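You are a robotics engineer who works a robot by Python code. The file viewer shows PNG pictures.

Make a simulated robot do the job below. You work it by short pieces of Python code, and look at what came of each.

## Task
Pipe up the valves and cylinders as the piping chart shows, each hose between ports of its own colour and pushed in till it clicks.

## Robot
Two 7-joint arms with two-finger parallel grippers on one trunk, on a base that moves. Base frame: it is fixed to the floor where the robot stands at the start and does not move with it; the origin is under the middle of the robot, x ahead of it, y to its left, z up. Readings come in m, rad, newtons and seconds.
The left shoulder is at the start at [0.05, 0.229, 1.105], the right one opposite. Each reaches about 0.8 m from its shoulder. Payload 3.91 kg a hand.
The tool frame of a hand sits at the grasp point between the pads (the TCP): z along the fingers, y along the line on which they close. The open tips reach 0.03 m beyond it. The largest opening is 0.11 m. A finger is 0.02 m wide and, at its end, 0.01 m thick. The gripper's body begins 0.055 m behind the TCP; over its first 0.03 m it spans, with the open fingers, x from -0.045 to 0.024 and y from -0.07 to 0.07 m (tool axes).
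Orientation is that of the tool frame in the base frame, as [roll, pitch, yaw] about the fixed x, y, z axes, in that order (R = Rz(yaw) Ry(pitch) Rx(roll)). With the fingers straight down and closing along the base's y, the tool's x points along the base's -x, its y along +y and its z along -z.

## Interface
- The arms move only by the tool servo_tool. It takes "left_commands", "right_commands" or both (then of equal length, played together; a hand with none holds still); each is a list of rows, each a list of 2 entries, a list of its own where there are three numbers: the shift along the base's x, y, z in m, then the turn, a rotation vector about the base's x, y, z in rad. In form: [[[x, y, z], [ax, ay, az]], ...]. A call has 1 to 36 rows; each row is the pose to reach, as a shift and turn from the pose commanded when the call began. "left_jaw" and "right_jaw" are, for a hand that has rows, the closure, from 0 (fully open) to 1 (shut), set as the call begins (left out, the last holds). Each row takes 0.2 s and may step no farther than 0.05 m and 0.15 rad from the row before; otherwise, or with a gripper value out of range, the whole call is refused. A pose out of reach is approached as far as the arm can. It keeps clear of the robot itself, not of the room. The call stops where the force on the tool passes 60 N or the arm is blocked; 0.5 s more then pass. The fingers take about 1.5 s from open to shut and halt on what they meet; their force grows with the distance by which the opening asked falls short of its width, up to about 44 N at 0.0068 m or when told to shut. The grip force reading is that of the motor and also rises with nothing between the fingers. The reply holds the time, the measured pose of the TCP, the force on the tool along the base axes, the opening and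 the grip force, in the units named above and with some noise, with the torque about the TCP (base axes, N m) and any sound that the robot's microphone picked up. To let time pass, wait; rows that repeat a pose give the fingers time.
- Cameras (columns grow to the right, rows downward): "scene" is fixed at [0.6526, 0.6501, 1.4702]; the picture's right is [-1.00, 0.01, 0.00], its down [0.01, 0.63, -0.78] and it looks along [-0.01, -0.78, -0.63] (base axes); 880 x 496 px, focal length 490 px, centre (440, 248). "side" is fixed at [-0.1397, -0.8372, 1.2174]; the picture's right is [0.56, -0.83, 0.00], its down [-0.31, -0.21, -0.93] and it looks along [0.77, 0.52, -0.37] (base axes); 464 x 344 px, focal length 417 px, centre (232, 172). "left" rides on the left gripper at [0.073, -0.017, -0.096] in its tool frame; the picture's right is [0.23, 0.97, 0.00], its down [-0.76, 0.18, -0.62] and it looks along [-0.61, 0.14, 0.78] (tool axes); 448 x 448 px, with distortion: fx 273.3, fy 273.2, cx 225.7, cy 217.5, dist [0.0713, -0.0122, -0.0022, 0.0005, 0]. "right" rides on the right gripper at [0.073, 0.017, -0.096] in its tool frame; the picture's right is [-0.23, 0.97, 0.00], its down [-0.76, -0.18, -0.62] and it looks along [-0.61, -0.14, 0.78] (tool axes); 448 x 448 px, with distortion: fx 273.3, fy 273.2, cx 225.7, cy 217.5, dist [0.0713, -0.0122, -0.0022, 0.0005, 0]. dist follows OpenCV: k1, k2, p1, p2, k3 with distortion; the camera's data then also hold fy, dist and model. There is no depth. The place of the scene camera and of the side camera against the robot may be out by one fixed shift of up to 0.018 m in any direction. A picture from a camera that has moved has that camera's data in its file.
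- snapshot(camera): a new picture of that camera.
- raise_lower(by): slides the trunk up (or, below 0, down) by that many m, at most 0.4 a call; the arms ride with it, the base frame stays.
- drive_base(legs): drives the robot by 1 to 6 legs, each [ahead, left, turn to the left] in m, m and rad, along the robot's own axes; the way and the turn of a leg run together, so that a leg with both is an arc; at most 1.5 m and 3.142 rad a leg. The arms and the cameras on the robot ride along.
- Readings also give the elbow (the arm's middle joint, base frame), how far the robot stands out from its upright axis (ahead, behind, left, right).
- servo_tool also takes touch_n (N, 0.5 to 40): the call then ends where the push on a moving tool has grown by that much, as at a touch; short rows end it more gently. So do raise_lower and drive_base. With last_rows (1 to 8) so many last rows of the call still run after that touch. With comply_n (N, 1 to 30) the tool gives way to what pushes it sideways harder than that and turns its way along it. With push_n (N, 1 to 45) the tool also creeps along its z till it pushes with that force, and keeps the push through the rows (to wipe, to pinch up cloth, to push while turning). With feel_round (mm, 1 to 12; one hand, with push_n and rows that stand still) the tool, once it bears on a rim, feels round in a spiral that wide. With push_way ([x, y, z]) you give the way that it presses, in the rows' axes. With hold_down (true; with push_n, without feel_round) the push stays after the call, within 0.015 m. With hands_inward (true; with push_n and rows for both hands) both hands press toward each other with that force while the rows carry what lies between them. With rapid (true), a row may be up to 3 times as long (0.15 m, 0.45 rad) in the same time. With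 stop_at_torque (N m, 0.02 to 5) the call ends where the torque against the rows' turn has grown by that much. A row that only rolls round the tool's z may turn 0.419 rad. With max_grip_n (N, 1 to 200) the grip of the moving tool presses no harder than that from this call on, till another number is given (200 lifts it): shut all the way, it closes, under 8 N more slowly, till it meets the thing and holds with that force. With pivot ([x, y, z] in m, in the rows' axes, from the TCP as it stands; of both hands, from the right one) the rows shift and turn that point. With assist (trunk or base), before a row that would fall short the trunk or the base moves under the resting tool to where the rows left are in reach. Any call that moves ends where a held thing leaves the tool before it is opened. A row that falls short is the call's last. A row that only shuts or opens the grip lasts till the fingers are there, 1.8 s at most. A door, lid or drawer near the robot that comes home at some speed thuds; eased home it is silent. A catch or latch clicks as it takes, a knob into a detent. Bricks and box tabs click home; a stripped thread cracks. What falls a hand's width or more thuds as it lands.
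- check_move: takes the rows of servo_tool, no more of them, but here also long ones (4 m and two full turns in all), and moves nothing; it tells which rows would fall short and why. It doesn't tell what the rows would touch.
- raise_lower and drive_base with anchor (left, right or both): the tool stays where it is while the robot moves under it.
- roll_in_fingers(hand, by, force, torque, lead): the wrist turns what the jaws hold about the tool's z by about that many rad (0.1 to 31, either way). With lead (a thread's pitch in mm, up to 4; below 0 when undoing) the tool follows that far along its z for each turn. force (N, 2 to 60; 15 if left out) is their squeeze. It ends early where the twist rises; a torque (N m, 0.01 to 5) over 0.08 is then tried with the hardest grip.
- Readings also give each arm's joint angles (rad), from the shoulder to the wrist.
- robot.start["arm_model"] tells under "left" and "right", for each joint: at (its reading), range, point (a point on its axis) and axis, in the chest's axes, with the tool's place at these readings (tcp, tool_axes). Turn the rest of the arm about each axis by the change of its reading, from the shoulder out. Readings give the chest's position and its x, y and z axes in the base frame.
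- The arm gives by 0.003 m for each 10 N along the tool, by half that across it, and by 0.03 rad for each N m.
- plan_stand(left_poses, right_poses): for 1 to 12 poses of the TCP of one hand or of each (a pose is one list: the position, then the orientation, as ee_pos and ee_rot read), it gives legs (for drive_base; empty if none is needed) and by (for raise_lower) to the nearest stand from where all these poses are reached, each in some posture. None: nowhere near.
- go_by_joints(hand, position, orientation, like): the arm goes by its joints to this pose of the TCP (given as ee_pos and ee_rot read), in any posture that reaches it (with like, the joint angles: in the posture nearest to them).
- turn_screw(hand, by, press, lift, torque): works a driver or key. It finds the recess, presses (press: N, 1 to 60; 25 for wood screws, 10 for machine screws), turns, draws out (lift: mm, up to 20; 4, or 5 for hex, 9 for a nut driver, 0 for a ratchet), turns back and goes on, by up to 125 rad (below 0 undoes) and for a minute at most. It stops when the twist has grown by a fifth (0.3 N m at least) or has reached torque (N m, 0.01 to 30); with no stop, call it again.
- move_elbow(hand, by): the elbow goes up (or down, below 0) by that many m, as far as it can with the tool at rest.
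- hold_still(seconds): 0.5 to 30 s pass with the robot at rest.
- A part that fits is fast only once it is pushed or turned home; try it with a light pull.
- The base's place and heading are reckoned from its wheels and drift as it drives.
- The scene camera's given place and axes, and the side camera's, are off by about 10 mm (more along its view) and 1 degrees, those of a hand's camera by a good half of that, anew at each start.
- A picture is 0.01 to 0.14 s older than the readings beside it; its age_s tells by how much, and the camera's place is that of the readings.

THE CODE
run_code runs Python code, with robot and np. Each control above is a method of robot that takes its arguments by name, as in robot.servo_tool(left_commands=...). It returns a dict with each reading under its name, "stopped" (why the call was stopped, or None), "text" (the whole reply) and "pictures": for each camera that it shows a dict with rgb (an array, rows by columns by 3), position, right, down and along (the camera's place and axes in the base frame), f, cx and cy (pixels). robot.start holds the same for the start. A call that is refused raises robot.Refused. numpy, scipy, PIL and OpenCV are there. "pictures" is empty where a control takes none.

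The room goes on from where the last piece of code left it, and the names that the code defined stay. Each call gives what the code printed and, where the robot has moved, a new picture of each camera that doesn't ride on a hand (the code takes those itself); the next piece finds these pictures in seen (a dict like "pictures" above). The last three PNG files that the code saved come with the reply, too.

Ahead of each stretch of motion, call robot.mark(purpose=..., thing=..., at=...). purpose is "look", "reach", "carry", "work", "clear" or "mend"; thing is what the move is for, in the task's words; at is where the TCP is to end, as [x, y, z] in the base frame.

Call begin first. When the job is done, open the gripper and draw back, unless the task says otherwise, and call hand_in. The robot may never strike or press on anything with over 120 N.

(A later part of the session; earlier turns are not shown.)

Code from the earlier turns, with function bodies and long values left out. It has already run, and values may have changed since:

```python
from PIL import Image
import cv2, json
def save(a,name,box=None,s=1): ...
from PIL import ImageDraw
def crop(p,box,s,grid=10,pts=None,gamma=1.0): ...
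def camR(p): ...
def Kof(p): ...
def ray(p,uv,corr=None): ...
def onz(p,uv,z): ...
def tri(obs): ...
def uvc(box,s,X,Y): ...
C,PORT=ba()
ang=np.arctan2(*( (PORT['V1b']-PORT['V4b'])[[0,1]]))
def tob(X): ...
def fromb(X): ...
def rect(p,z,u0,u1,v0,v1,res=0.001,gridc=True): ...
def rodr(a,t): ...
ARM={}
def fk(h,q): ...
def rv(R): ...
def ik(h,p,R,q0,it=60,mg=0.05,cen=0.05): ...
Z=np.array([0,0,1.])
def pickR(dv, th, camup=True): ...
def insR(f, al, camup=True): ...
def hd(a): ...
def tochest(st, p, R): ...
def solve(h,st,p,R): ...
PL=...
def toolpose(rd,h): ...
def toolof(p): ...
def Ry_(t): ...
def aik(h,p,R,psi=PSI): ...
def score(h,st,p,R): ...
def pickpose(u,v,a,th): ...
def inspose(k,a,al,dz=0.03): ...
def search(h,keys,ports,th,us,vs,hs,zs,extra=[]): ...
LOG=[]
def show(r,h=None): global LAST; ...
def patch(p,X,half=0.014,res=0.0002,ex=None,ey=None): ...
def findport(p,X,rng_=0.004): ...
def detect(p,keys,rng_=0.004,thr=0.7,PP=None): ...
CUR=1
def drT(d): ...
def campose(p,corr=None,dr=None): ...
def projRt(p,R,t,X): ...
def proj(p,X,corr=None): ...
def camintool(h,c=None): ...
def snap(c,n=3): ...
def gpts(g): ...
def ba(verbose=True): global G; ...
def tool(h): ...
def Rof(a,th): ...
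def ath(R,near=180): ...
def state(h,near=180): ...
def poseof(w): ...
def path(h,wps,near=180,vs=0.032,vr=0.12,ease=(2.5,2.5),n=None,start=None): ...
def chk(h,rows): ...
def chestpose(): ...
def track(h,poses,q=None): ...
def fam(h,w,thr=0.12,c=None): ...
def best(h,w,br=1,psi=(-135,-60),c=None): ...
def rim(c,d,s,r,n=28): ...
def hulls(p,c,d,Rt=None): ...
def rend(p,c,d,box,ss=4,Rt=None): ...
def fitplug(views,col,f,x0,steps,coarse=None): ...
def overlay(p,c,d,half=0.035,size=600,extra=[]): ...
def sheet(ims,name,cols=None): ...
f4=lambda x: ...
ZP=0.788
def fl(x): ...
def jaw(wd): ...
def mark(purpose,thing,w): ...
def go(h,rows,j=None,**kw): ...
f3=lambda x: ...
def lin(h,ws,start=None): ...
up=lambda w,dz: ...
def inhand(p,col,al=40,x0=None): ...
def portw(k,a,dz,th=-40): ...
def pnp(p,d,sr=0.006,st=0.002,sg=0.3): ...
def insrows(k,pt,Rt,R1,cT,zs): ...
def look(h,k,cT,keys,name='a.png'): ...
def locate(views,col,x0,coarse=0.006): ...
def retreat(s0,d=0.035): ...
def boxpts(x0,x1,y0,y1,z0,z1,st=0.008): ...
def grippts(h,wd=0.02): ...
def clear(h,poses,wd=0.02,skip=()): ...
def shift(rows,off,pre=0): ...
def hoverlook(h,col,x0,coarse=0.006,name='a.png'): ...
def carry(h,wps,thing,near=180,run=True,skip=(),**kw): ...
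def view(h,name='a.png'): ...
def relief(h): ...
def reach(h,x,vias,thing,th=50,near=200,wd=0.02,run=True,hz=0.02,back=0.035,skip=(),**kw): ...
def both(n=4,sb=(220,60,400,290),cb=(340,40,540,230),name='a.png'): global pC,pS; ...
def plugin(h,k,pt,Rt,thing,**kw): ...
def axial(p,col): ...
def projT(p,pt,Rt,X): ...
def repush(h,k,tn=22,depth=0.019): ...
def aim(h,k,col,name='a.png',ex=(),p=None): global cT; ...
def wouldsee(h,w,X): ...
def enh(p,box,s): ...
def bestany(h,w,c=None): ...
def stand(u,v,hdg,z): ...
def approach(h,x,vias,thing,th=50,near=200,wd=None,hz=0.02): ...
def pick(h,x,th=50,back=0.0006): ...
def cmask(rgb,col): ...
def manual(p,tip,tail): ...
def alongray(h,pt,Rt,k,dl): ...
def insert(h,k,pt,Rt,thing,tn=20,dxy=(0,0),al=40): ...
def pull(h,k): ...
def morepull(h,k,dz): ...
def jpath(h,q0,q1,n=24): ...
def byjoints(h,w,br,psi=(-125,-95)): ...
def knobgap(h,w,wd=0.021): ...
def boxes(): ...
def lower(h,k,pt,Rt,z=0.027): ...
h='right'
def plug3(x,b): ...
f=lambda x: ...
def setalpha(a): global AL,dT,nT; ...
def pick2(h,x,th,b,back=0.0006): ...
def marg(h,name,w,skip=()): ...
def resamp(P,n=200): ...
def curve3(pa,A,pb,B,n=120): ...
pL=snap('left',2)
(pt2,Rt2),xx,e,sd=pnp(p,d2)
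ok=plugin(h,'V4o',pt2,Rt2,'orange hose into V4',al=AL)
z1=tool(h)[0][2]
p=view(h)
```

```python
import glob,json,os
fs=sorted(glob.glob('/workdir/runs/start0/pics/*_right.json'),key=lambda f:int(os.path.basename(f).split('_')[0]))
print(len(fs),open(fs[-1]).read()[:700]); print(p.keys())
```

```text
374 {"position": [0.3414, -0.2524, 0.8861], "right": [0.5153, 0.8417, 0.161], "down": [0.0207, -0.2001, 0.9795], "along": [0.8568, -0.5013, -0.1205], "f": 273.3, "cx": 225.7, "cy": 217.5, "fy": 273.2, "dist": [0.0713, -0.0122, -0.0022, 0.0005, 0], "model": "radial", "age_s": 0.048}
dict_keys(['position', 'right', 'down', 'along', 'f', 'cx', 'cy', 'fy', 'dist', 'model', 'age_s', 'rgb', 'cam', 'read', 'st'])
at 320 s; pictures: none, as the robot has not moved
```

```python
def loadpics(cam,since=0):
    fs=sorted(glob.glob('/workdir/runs/start0/pics/*_%s.json'%cam),key=lambda f:int(os.path.basename(f).split('_')[0])); G_=[]
    for f in fs:
        n=int(os.path.basename(f).split('_')[0])
        if n<since: continue
        j=json.load(open(f)); j['cam']=cam; j['st']=CUR; j['n']=n; j['file']=f[:-4]+'png'
        if G_ and np.linalg.norm(np.array(j['position'])-G_[-1][0]['position'])<0.0006: G_[-1].append(j)
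        else: G_.append([j])
    return G_
def mean(g):
    q=dict(g[-1]); q['rgb']=np.mean([np.asarray(Image.open(j['file']).convert('RGB'),float) for j in g[-4:]],0); return q
GS=loadpics('right',760)
def seatcrop(q,k,size=300,half=0.02):
    uv=proj(q,PORT[k]+0.004*Z)[0]; t=campose(q)[1]; m=q['f']/np.linalg.norm(PORT[k]-t)*half
    a=proj(q,PORT[k]+0.014*Z)[0]-uv; ang=np.degrees(np.arctan2(a[0],-a[1]))
    M=cv2.getRotationMatrix2D((float(uv[0]),float(uv[1])),float(ang),size/(2*m)); M[:,2]+=size/2-uv
    im=cv2.warpAffine(q['rgb'].astype(np.float32),M,(size,size),flags=cv2.INTER_CUBIC); im=255*(np.clip(im,0,255)/255)**0.75
    im=Image.fromarray(im.astype(np.uint8)); ImageDraw.Draw(im).text((4,4),'%s #%s d%.2f el%.0f'%(k,q.get('n'),np.linalg.norm(PORT[k]-t),np.degrees(np.arcsin((t[2]-PORT[k][2])/np.linalg.norm(PORT[k]-t)))),fill=(255,255,0)); return im
def seats(keys,GS,n=6,name='a.png'):
    W=Image.new('RGB',(300*n,300*len(keys)))
    for i,k in enumerate(keys):
        c=[]
        for g in GS:
            q=g[-1]; R,t=campose(q); v=R.T@(PORT[k]-t)
            if v[2]<=0 or np.hypot(v[0],v[1])/v[2]>1.1: continue
            uv=proj(q,PORT[k])[0]
            if 8<uv[0]<440 and 8<uv[1]<295-0.14*uv[0] and not(170<uv[0]<290 and uv[1]>165): c.append((np.linalg.norm(v)*(1+max(0,(t[2]-PORT[k][2])/np.linalg.norm(v))),g))
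        c.sort(key=lambda z:z[0])
        for j,(dd,g) in enumerate(c[:n]): W.paste(seatcrop(mean(g),k),(300*j,300*i))
    W.save(name)
seats(['PUSHo','PUSHb','V3b','V3o'],GS)
```

```text
at 320 s; pictures: a.png
```

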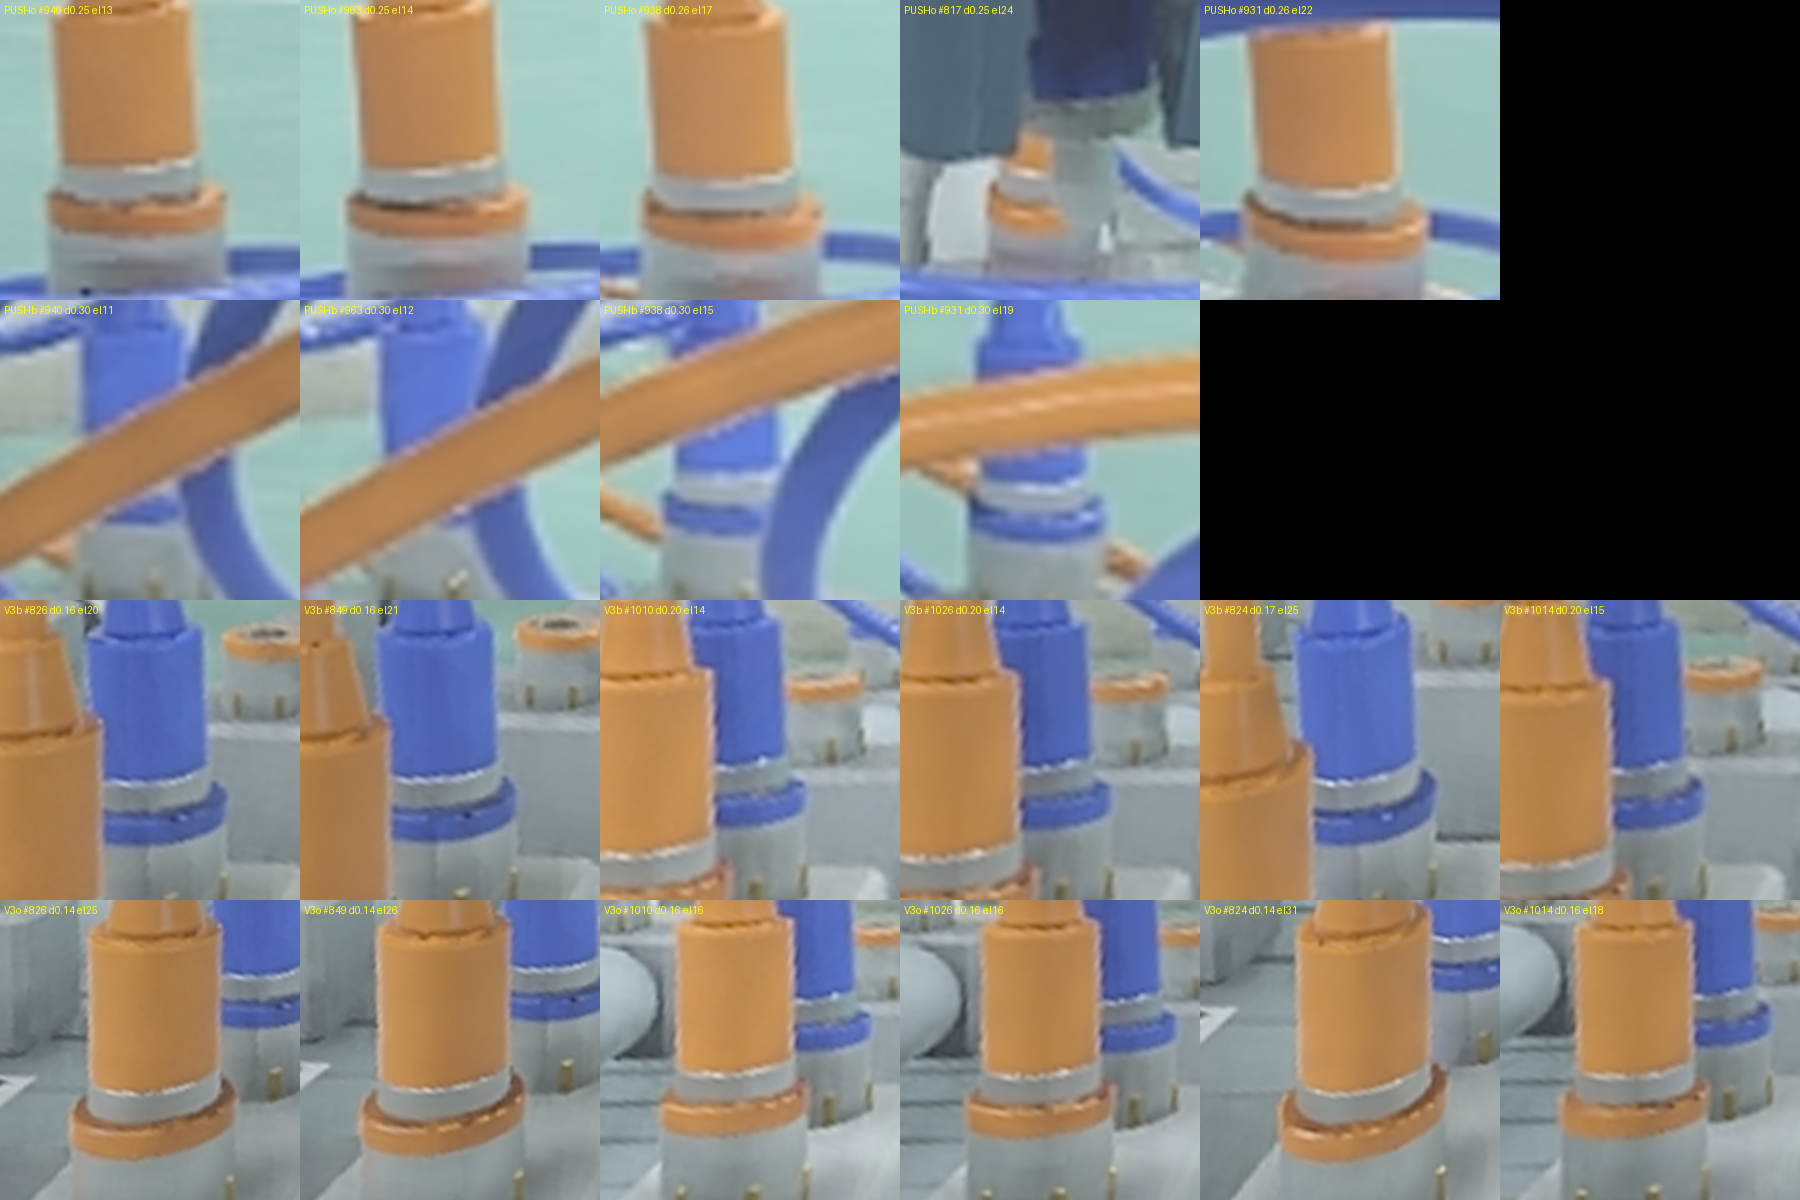

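```python
W=Image.new('RGB',(1800,900)); 
G2=loadpics('right',600)
def bestviews(k,GS,since,n):
    c=[]
    for g in GS:
        q=g[-1]
        if q['n']<since: continue
        R,t=campose(q); v=R.T@(PORT[k]-t)
        if v[2]<=0 or np.hypot(v[0],v[1])/v[2]>1.1: continue
        uv=proj(q,PORT[k])[0]
        if 8<uv[0]<440 and 8<uv[1]<295-0.14*uv[0] and not(170<uv[0]<290 and uv[1]>165): c.append((np.linalg.norm(v)*(1+max(0,(t[2]-PORT[k][2])/np.linalg.norm(v))),g))
    c.sort(key=lambda z:z[0]); return [g for _,g in c[:n]]
i=0
for k,since,n in (('JAWSb',925,3),('JAWSo',960,3),('V4b',845,3),('SUPPLY',700,2),('IN',700,2),('AIR',700,2),('OUT',700,3)):
    for g in bestviews(k,G2,since,n): W.paste(seatcrop(mean(g),k),(300*(i%6),300*(i//6))); i+=1
W.save('a.png')
```

```text
at 320 s; pictures: a.png
```

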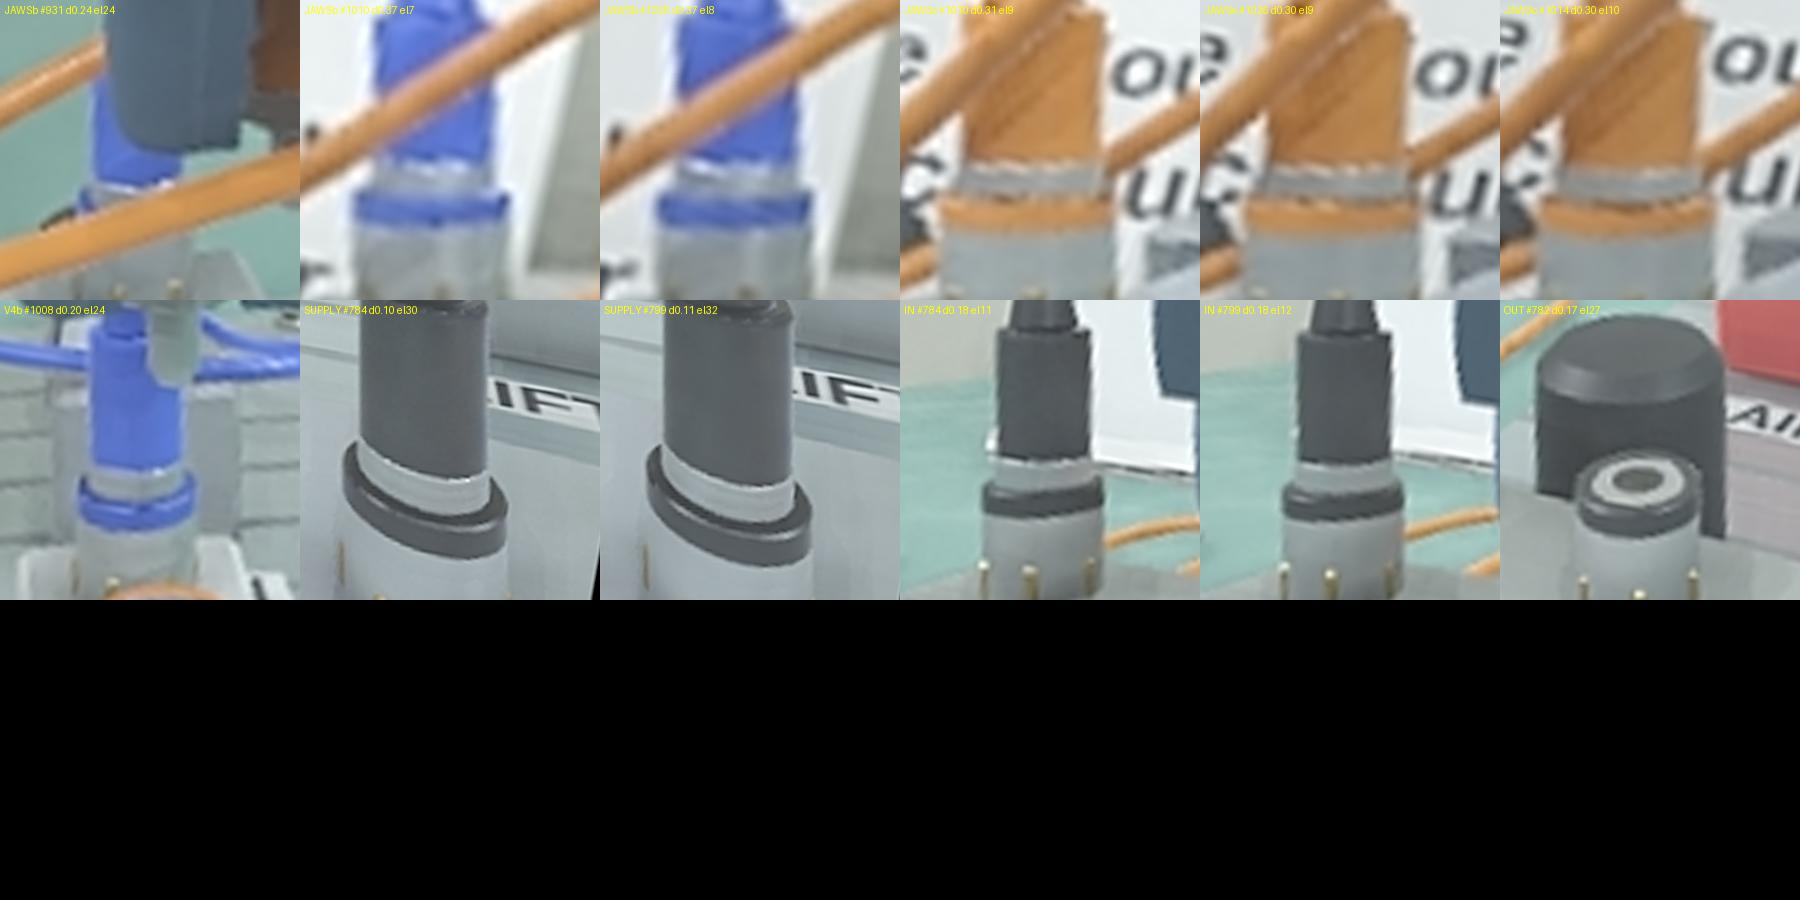

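```python
setalpha(40)
print(PL.keys()); print({k:np.round(v,3) for k,v in PL.items()}); print(LAST['left_joint angles'],state('left',200)); print(ARM['left']['lo'],ARM['left']['hi'])
print(LOG[-1] if False else '')
c0,Rc0=chestpose(); print(tob(c0),np.degrees(np.arctan2(tob(Rc0[:,0])[1],tob(Rc0[:,0])[0])))
TP={'O1':[0.56,0.338,ZP,180,50],'O2':[0.53,0.49,ZP,180,50],'B1':[0.70,0.39,ZP,297,50],'B2':[0.63,0.44,ZP,236,50],'f1':[0.52,0.39,ZP,100,48],'f2':[0.68,0.44,ZP,90,48],'f3':[0.62,0.42,ZP,120,48],
 'V1b':portw('V1b',180,.03),'V1o':portw('V1o',180,.045),'V2o':portw('V2o',180,.03),'STOPb':portw('STOPb',170,.011),'STOPo':portw('STOPo',170,.011),'LIFTb':portw('LIFTb',170,.011),'LIFTo':portw('LIFTo',170,.03)}
for S in ((0.2,0.3,-38),(0.2,0.25,-38),(0.2,0.35,-38),(0.2,0.3,-28),(0.2,0.3,-48),(0.15,0.3,-38),(0.2,0.2,-28)):
    c=stand(*S,tob(c0)[2])
    for br in (0,1): print(S,br,' '.join('%s %.2f'%(k,best('left',np.array(w,float),br,c=c)[0]) for k,w in TP.items()))
```

```text
dict_keys(['O1', 'O2', 'B1', 'B2', 'O3', 'K1', 'K2', 'B3', 'B4', 'O4', 'B3a', 'B3b', 'K2a', 'K2b', 'K1a', 'K1b', 'B4a', 'B4b', 'K2y', 'K2x', 'O4a', 'O4b'])
{'O1': array([  0.56 ,   0.323, 180.   ]), 'O2': array([  0.53 ,   0.487, 180.   ]), 'B1': array([  0.7 ,   0.39, -63.  ]), 'B2': array([   0.627,    0.44 , -124.   ]), 'O3': array([  0.572,  -0.265, 180.   ]), 'K1': array([  0.645,  -0.33 , 180.   ]), 'K2': array([ 0.95 , -0.128, 56.   ]), 'B3': array([ 0.847, -0.11 , 90.   ]), 'B4': array([  0.72,  -0.43, 151.  ]), 'O4': array([  0.522,  -0.454, 151.   ]), 'B3a': array([ 0.831, -0.108, 91.43 ]), 'B3b': array([ 0.864, -0.108, 88.894]), 'K2a': array([ 0.942, -0.114, 59.738]), 'K2b': array([ 0.965, -0.127, 54.291]), 'K1a': array([  0.643,  -0.314, 153.   ]), 'K1b': array([  0.634,  -0.345, 153.   ]),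 'B4a': array([  0.731,  -0.412, 152.231]), 'B4b': array([  0.717,  -0.438, 152.228]), 'K2y': array([ 0.899, -0.167, 52.518]), 'K2x': array([ 0.915, -0.2  , 75.173]), 'O4a': array([  0.53 ,  -0.441, 149.098]), 'O4b': array([  0.517,  -0.467, 149.529])}
[1.766, 1.241, -1.384, 1.899, -1.384, 1.895, -2.759] [  0.299    0.2809   1.0994 200.3104  -0.1941]
[-1.1519 -0.4014 -2.5656  0.0349 -2.8623 -2.0071 -3.002 ] [2.9671 2.5656 2.5656 2.5133 2.8623 2.0071 3.002 ]

[ 0.1979 -0.2414  1.1848] 38.11448234469088
(0.2, 0.3, -38) 0 O1 0.70 O2 0.68 B1 0.49 B2 0.55 f1 0.38 f2 0.32 f3 0.38 V1b 0.42 V1o 0.35 V2o 0.28 STOPb 0.42 STOPo 0.39 LIFTb 0.63 LIFTo 0.51
(0.2, 0.3, -38) 1 O1 0.70 O2 0.62 B1 0.49 B2 0.55 f1 0.38 f2 -0.04 f3 0.27 V1b 0.42 V1o 0.35 V2o 0.28 STOPb 0.41 STOPo 0.38 LIFTb 0.46 LIFTo 0.49
(0.2, 0.25, -38) 0 O1 0.67 O2 0.44 B1 0.46 B2 0.45 f1 0.35 f2 0.32 f3 0.38 V1b 0.39 V1o 0.32 V2o 0.34 STOPb 0.61 STOPo 0.53 LIFTb 0.61 LIFTo 0.47
(0.2, 0.25, -38) 1 O1 0.67 O2 0.44 B1 0.46 B2 0.45 f1 0.35 f2 0.01 f3 0.21 V1b 0.40 V1o 0.40 V2o 0.34 STOPb 0.55 STOPo 0.51 LIFTb 0.40 LIFTo 0.42
(0.2, 0.35, -38) 0 O1 0.70 O2 0.68 B1 0.49 B2 0.66 f1 0.38 f2 0.32 f3 0.38 V1b 0.35 V1o 0.29 V2o 0.18 STOPb 0.06 STOPo 0.17 LIFTb 0.65 LIFTo 0.54
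(0.2, 0.35, -38) 1 O1 0.70 O2 0.68 B1 0.49 B2 0.81 f1 0.38 f2 -0.04 f3 0.29 V1b 0.35 V1o 0.29 V2o 0.18 STOPb 0.06 STOPo 0.17 LIFTb 0.51 LIFTo 0.54
(0.2, 0.3, -28) 0 O1 0.63 O2 0.60 B1 0.58 B2 0.75 f1 0.35 f2 0.32 f3 0.36 V1b 0.31 V1o 0.25 V2o 0.13 STOPb 0.07 STOPo 0.12 LIFTb 0.68 LIFTo 0.56
(0.2, 0.3, -28) 1 O1 0.63 O2 0.60 B1 0.58 B2 0.93 f1 0.35 f2 -0.01 f3 0.20 V1b 0.31 V1o 0.25 V2o 0.13 STOPb 0.07 STOPo 0.12 LIFTb 0.50 LIFTo 0.52
(0.2, 0.3, -48) 0 O1 0.73 O2 0.23 B1 0.37 B2 0.38 f1 0.41 f2 0.34 f3 0.42 V1b 0.37 V1o 0.30 V2o 0.39 STOPb 0.68 STOPo 0.59 LIFTb 0.59 LIFTo 0.47
(0.2, 0.3, -48) 1 O1 0.73 O2 0.23 B1 0.37 B2 0.38 f1 0.41 f2 0.02 f3 0.30 V1b 0.40 V1o 0.40 V2o 0.39 STOPb 0.59 STOPo 0.58 LIFTb 0.41 LIFTo 0.46
(0.15, 0.3, -38) 0 O1 0.61 O2 0.60 B1 0.62 B2 0.69 f1 0.36 f2 0.35 f3 0.37 V1b 0.47 V1o 0.44 V2o 0.36 STOPb 0.39 STOPo 0.41 LIFTb 0.71 LIFTo 0.58
(0.15, 0.3, -38) 1 O1 0.61 O2 0.53 B1 0.62 B2 0.86 f1 0.35 f2 0.06 f3 0.11 V1b 0.47 V1o 0.44 V2o 0.36 STOPb 0.39 STOPo 0.41 LIFTb 0.48 LIFTo 0.48
(0.2, 0.2, -28) 0 O1 0.58 O2 0.55 B1 0.60 B2 0.64 f1 0.32 f2 0.33 f3 0.35 V1b 0.41 V1o 0.35 V2o 0.30 STOPb 0.52 STOPo 0.48 LIFTb 0.66 LIFTo 0.46
(0.2, 0.2, -28) 1 O1 0.58 O2 0.43 B1 0.60 B2 0.75 f1 0.32 f2 0.09 f3 0.10 V1b 0.41 V1o 0.36 V2o 0.30 STOPb 0.48 STOPo 0.44 LIFTb 0.38 LIFTo 0.39
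at 320 s; pictures: none, as the robot has not moved
```

```python
import linecache
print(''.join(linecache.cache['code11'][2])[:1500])
h='right'; s0=state(h,180)
wP=np.array([0.63,-0.29,1.0,165,12])
wps=[retreat(s0,0.03),[0.545,-0.175,0.90,174,-22],[0.59,-0.25,0.95,168,2],wP]
rows,poses=path(h,wps,near=180); print(len(rows),chk(h,rows),clear(h,poses[2:],0.02),[float(round(t[1],2)) for t in track(h,poses)])
```

```text
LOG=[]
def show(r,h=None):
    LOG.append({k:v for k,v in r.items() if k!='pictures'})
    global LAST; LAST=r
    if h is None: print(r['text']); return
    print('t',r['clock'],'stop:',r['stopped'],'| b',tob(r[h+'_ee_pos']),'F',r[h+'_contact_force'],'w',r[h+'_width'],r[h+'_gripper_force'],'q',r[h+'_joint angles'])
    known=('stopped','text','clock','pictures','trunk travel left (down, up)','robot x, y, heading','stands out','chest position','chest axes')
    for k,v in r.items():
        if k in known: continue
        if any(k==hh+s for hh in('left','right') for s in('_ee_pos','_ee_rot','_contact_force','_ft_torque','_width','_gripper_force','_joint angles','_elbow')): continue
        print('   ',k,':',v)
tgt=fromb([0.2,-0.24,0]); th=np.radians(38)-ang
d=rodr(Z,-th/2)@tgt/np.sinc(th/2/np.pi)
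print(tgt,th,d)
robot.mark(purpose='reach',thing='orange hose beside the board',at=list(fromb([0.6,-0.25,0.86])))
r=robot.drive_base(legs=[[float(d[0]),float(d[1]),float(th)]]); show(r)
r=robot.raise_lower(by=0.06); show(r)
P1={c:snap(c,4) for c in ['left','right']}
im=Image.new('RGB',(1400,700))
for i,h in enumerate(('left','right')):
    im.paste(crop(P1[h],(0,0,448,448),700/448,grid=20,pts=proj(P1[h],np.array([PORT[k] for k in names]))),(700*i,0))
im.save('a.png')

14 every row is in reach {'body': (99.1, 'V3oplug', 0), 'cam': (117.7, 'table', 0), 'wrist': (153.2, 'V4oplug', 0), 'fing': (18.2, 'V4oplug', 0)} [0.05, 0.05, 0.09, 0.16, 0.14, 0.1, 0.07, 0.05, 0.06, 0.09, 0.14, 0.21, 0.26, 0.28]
at 320 s; pictures: scene, side
```

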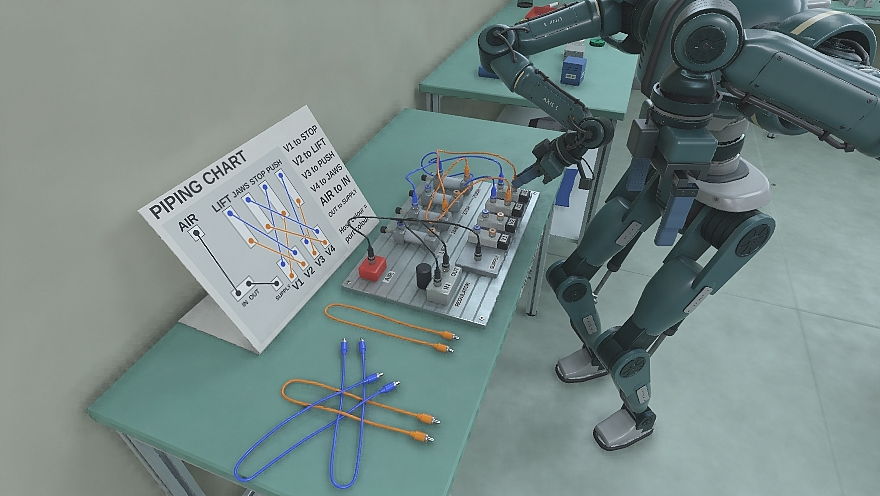

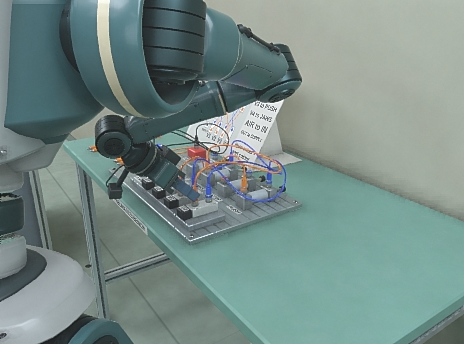

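```python
mark('clear','orange hose at V4',wP); r=go(h,shift(rows,relief(h),2),jaw(0.02))
xy=np.array(LAST['robot x, y, heading']); tgt=fromb([0.18,0.25,0]); th=np.radians(-34)-ang-xy[2]
d=rodr(Z,-xy[2]-th/2)@(tgt-np.r_[xy[:2],0])/np.sinc(th/2/np.pi); print(d,th)
for hh in ('left','right'):
    p0,R0=tool(hh); ps_=[]
    for f_ in np.linspace(0,1,25):
        t_=th*f_; b_=np.r_[xy[:2],0]+rodr(Z,xy[2]+t_/2)@d*f_*np.sinc(t_/2/np.pi); Rz_=rodr(Z,t_)
        ps_.append((b_+Rz_@(p0-np.r_[xy[:2],0]),Rz_@R0))
    print(hh,clear(hh,ps_,0.11 if hh=='left' else 0.02),tob(ps_[-1][0]),tob(b_))
```

```text
t 323.6 stop: None | b [ 0.6295 -0.291   1.0249] F [-0.6, 0.8, -1.0] w 0.0205 0.1 q [1.676, 1.459, -1.587, 2.234, 1.848, -1.593, 1.707]
    right joints allow a turn about the tool's z of : [1.222, -4.712]
[-0.0026  0.523   0.    ] -1.2538929020924034
left {'body': (244.6, 'chart', 24), 'cam': (362.5, 'INplug', 24), 'wrist': (281.8, 'wall', 24), 'fing': (221.8, 'chart', 24)} [0.7022 0.3206 1.1233] [0.18 0.25 0.  ]
right {'body': (225.8, 'PUSHoplug', 0), 'cam': (276.4, 'V4bplug', 0), 'wrist': (282.4, 'PUSHoplug', 0), 'fing': (182.5, 'PUSHoplug', 0)} [ 0.2656 -0.1743  1.0233] [0.18 0.25 0.  ]
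at 324 s; pictures: scene, side
```

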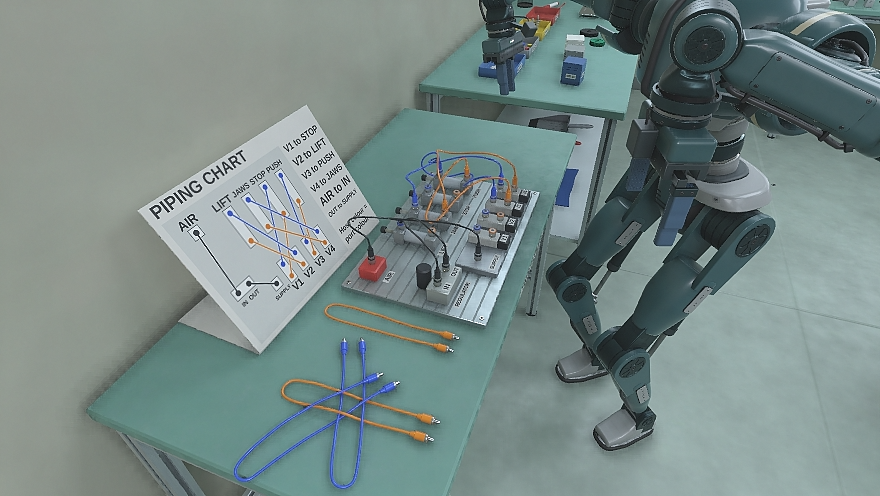

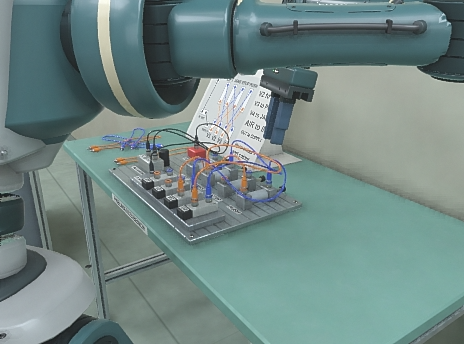

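```python
print('cabinet leg',tob(onz(pL,(355,160),0.0)),'its edge',tob(onz(pL,(447,100),0.1)),'table leg',tob(onz(pL,(262,119),0.0)))
pC0=snap('scene',16); pS0=snap('side',12); pL0=snap('left',8)
sheet([crop(pC0,(225,295,470,495),5.5)],'a.png'); sheet([crop(pS0,(135,110,300,225),7),crop(pC0,(340,135,540,300),5)],'b.png')
```

```text
cabinet leg [0.4068 1.1197 0.    ] its edge [0.0438 1.1307 0.1   ] table leg [0.4988 0.6178 0.    ]
at 324 s; pictures: a.png
```

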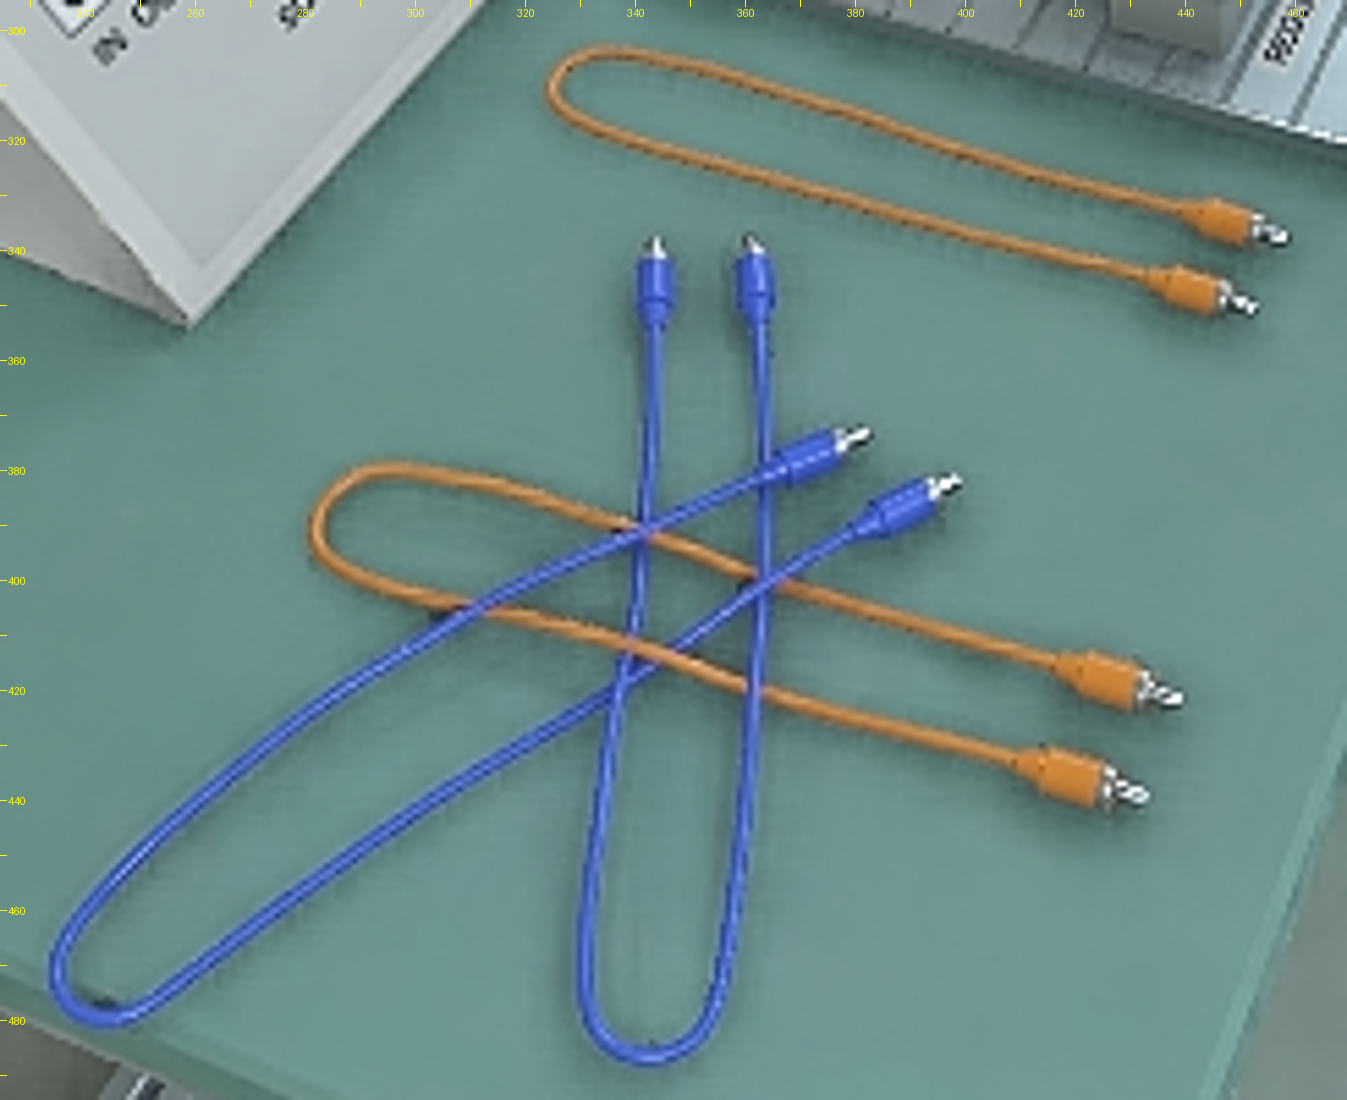

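View /workdir/runs/start0/b.png

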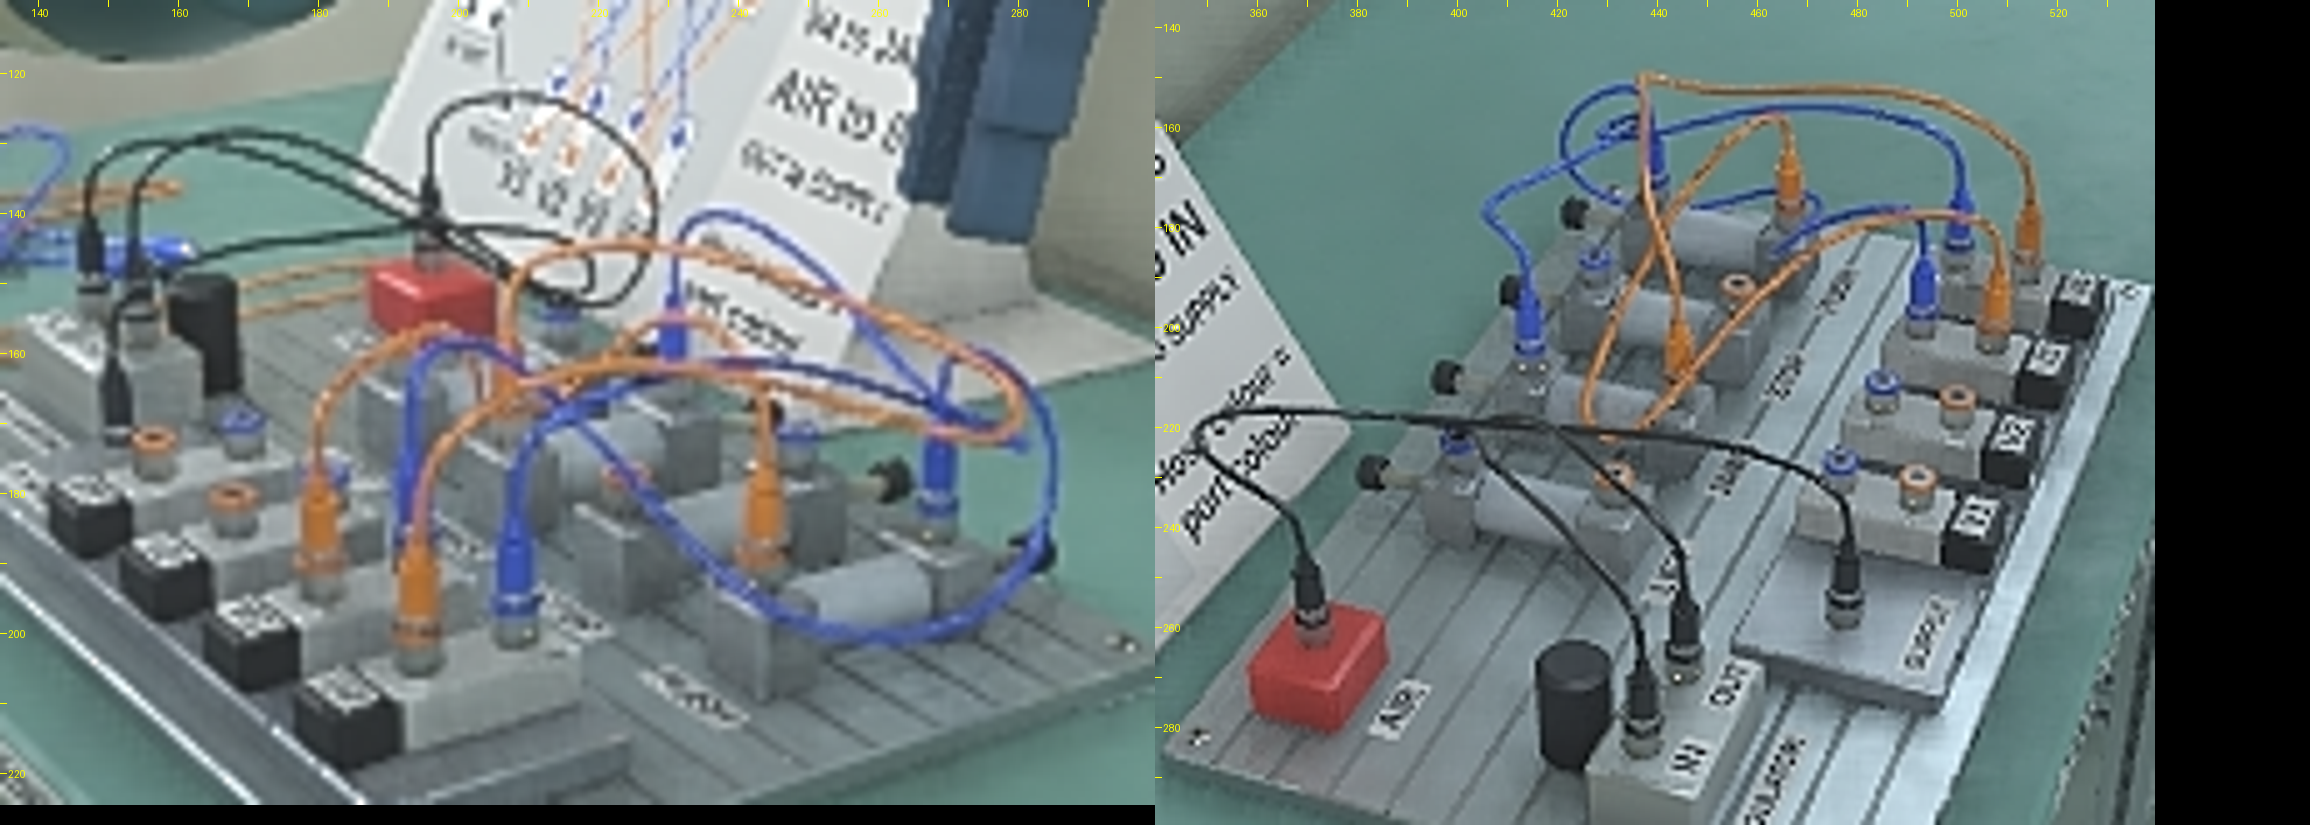

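```python
W=Image.new('RGB',(1800,1200))
for i,g in enumerate(bestviews('LIFTb',G2,780,6)): W.paste(seatcrop(mean(g),'LIFTb',600,0.06),(600*(i%3),600*(i//3)))
W.save('a.png')
```

```text
at 324 s; pictures: a.png
```

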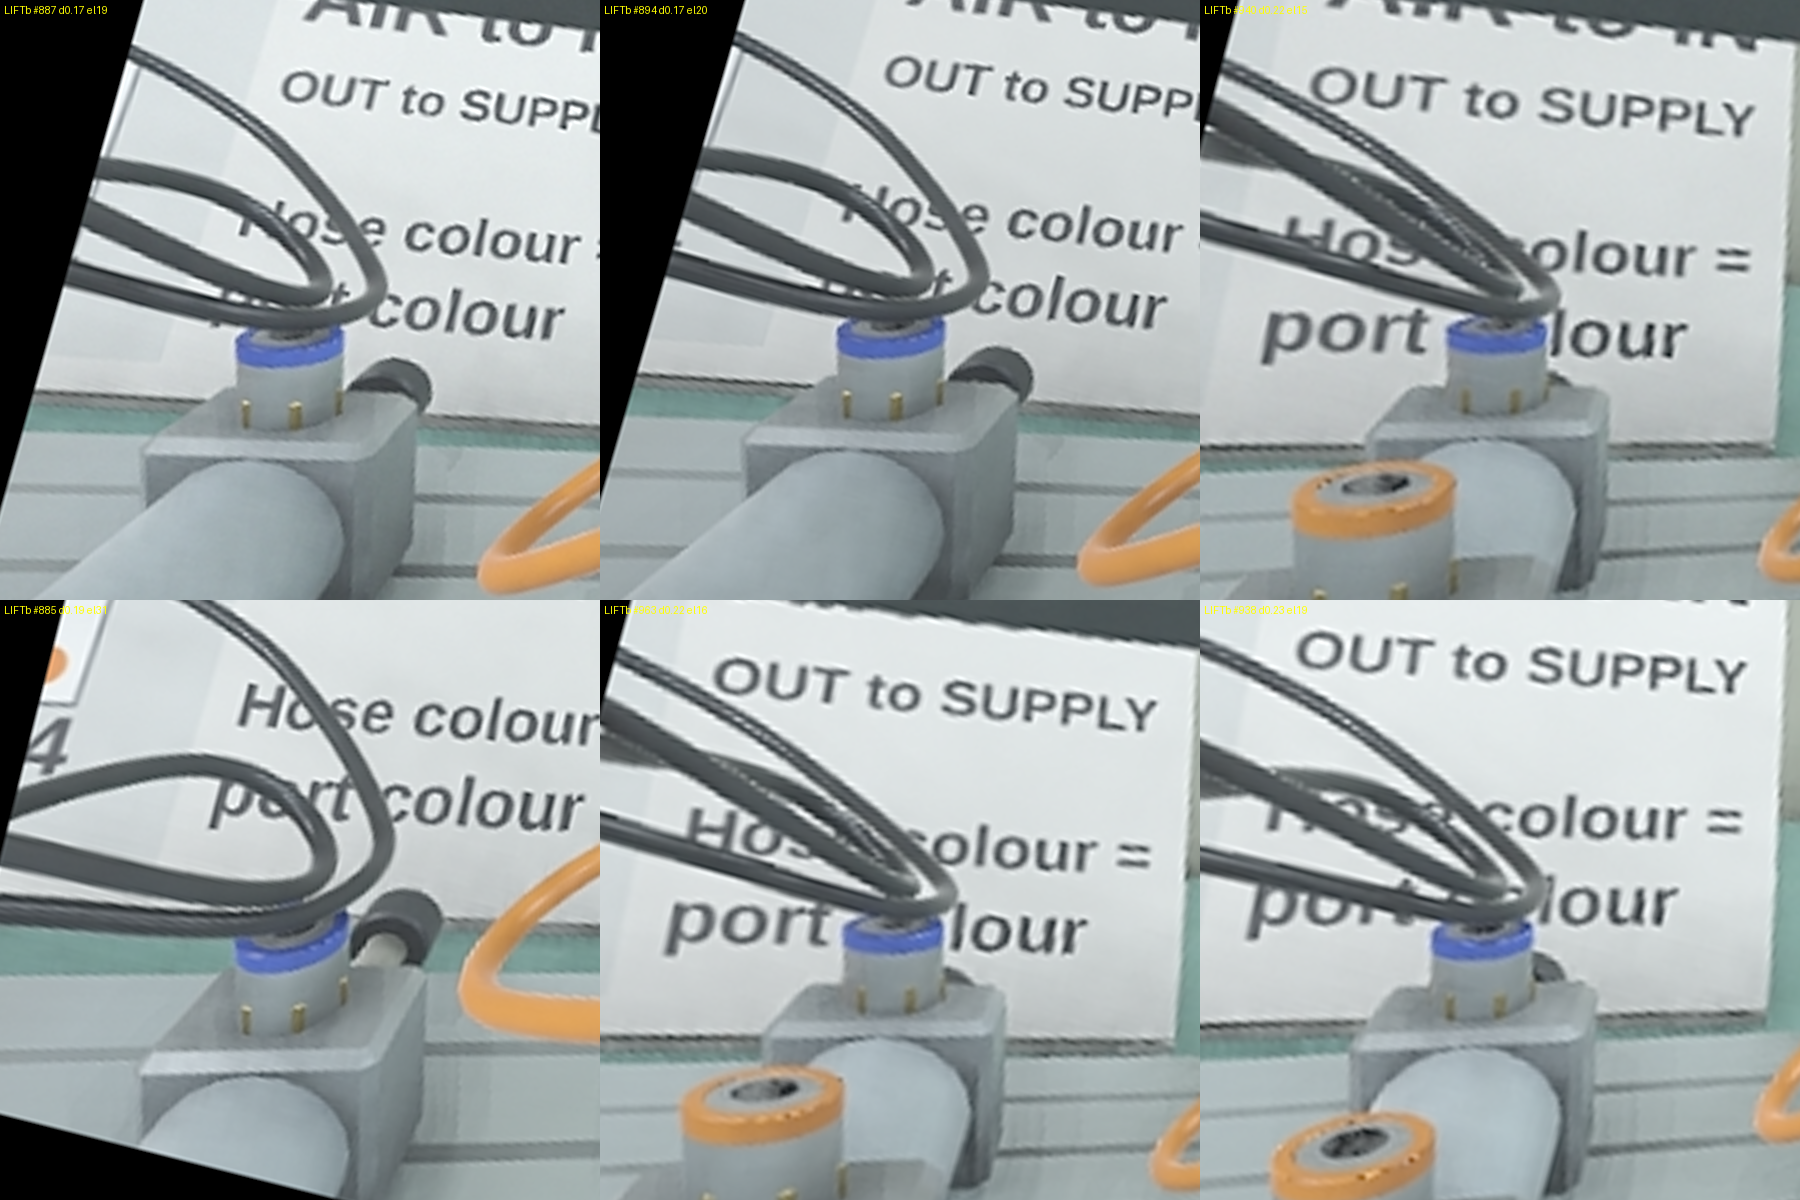

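```python
sheet([crop(pS0,(140,115,240,170),16,grid=5,gamma=.8)],'a.png'); sheet([crop(pC0,(340,200,490,275),12,grid=5,gamma=.8)],'b.png')
pR=snap('right',6); Image.fromarray(pR['rgb'].astype(np.uint8)).resize((896,896)).save('c.png')
```

```text
at 324 s; pictures: a.png, b.png, c.png
```

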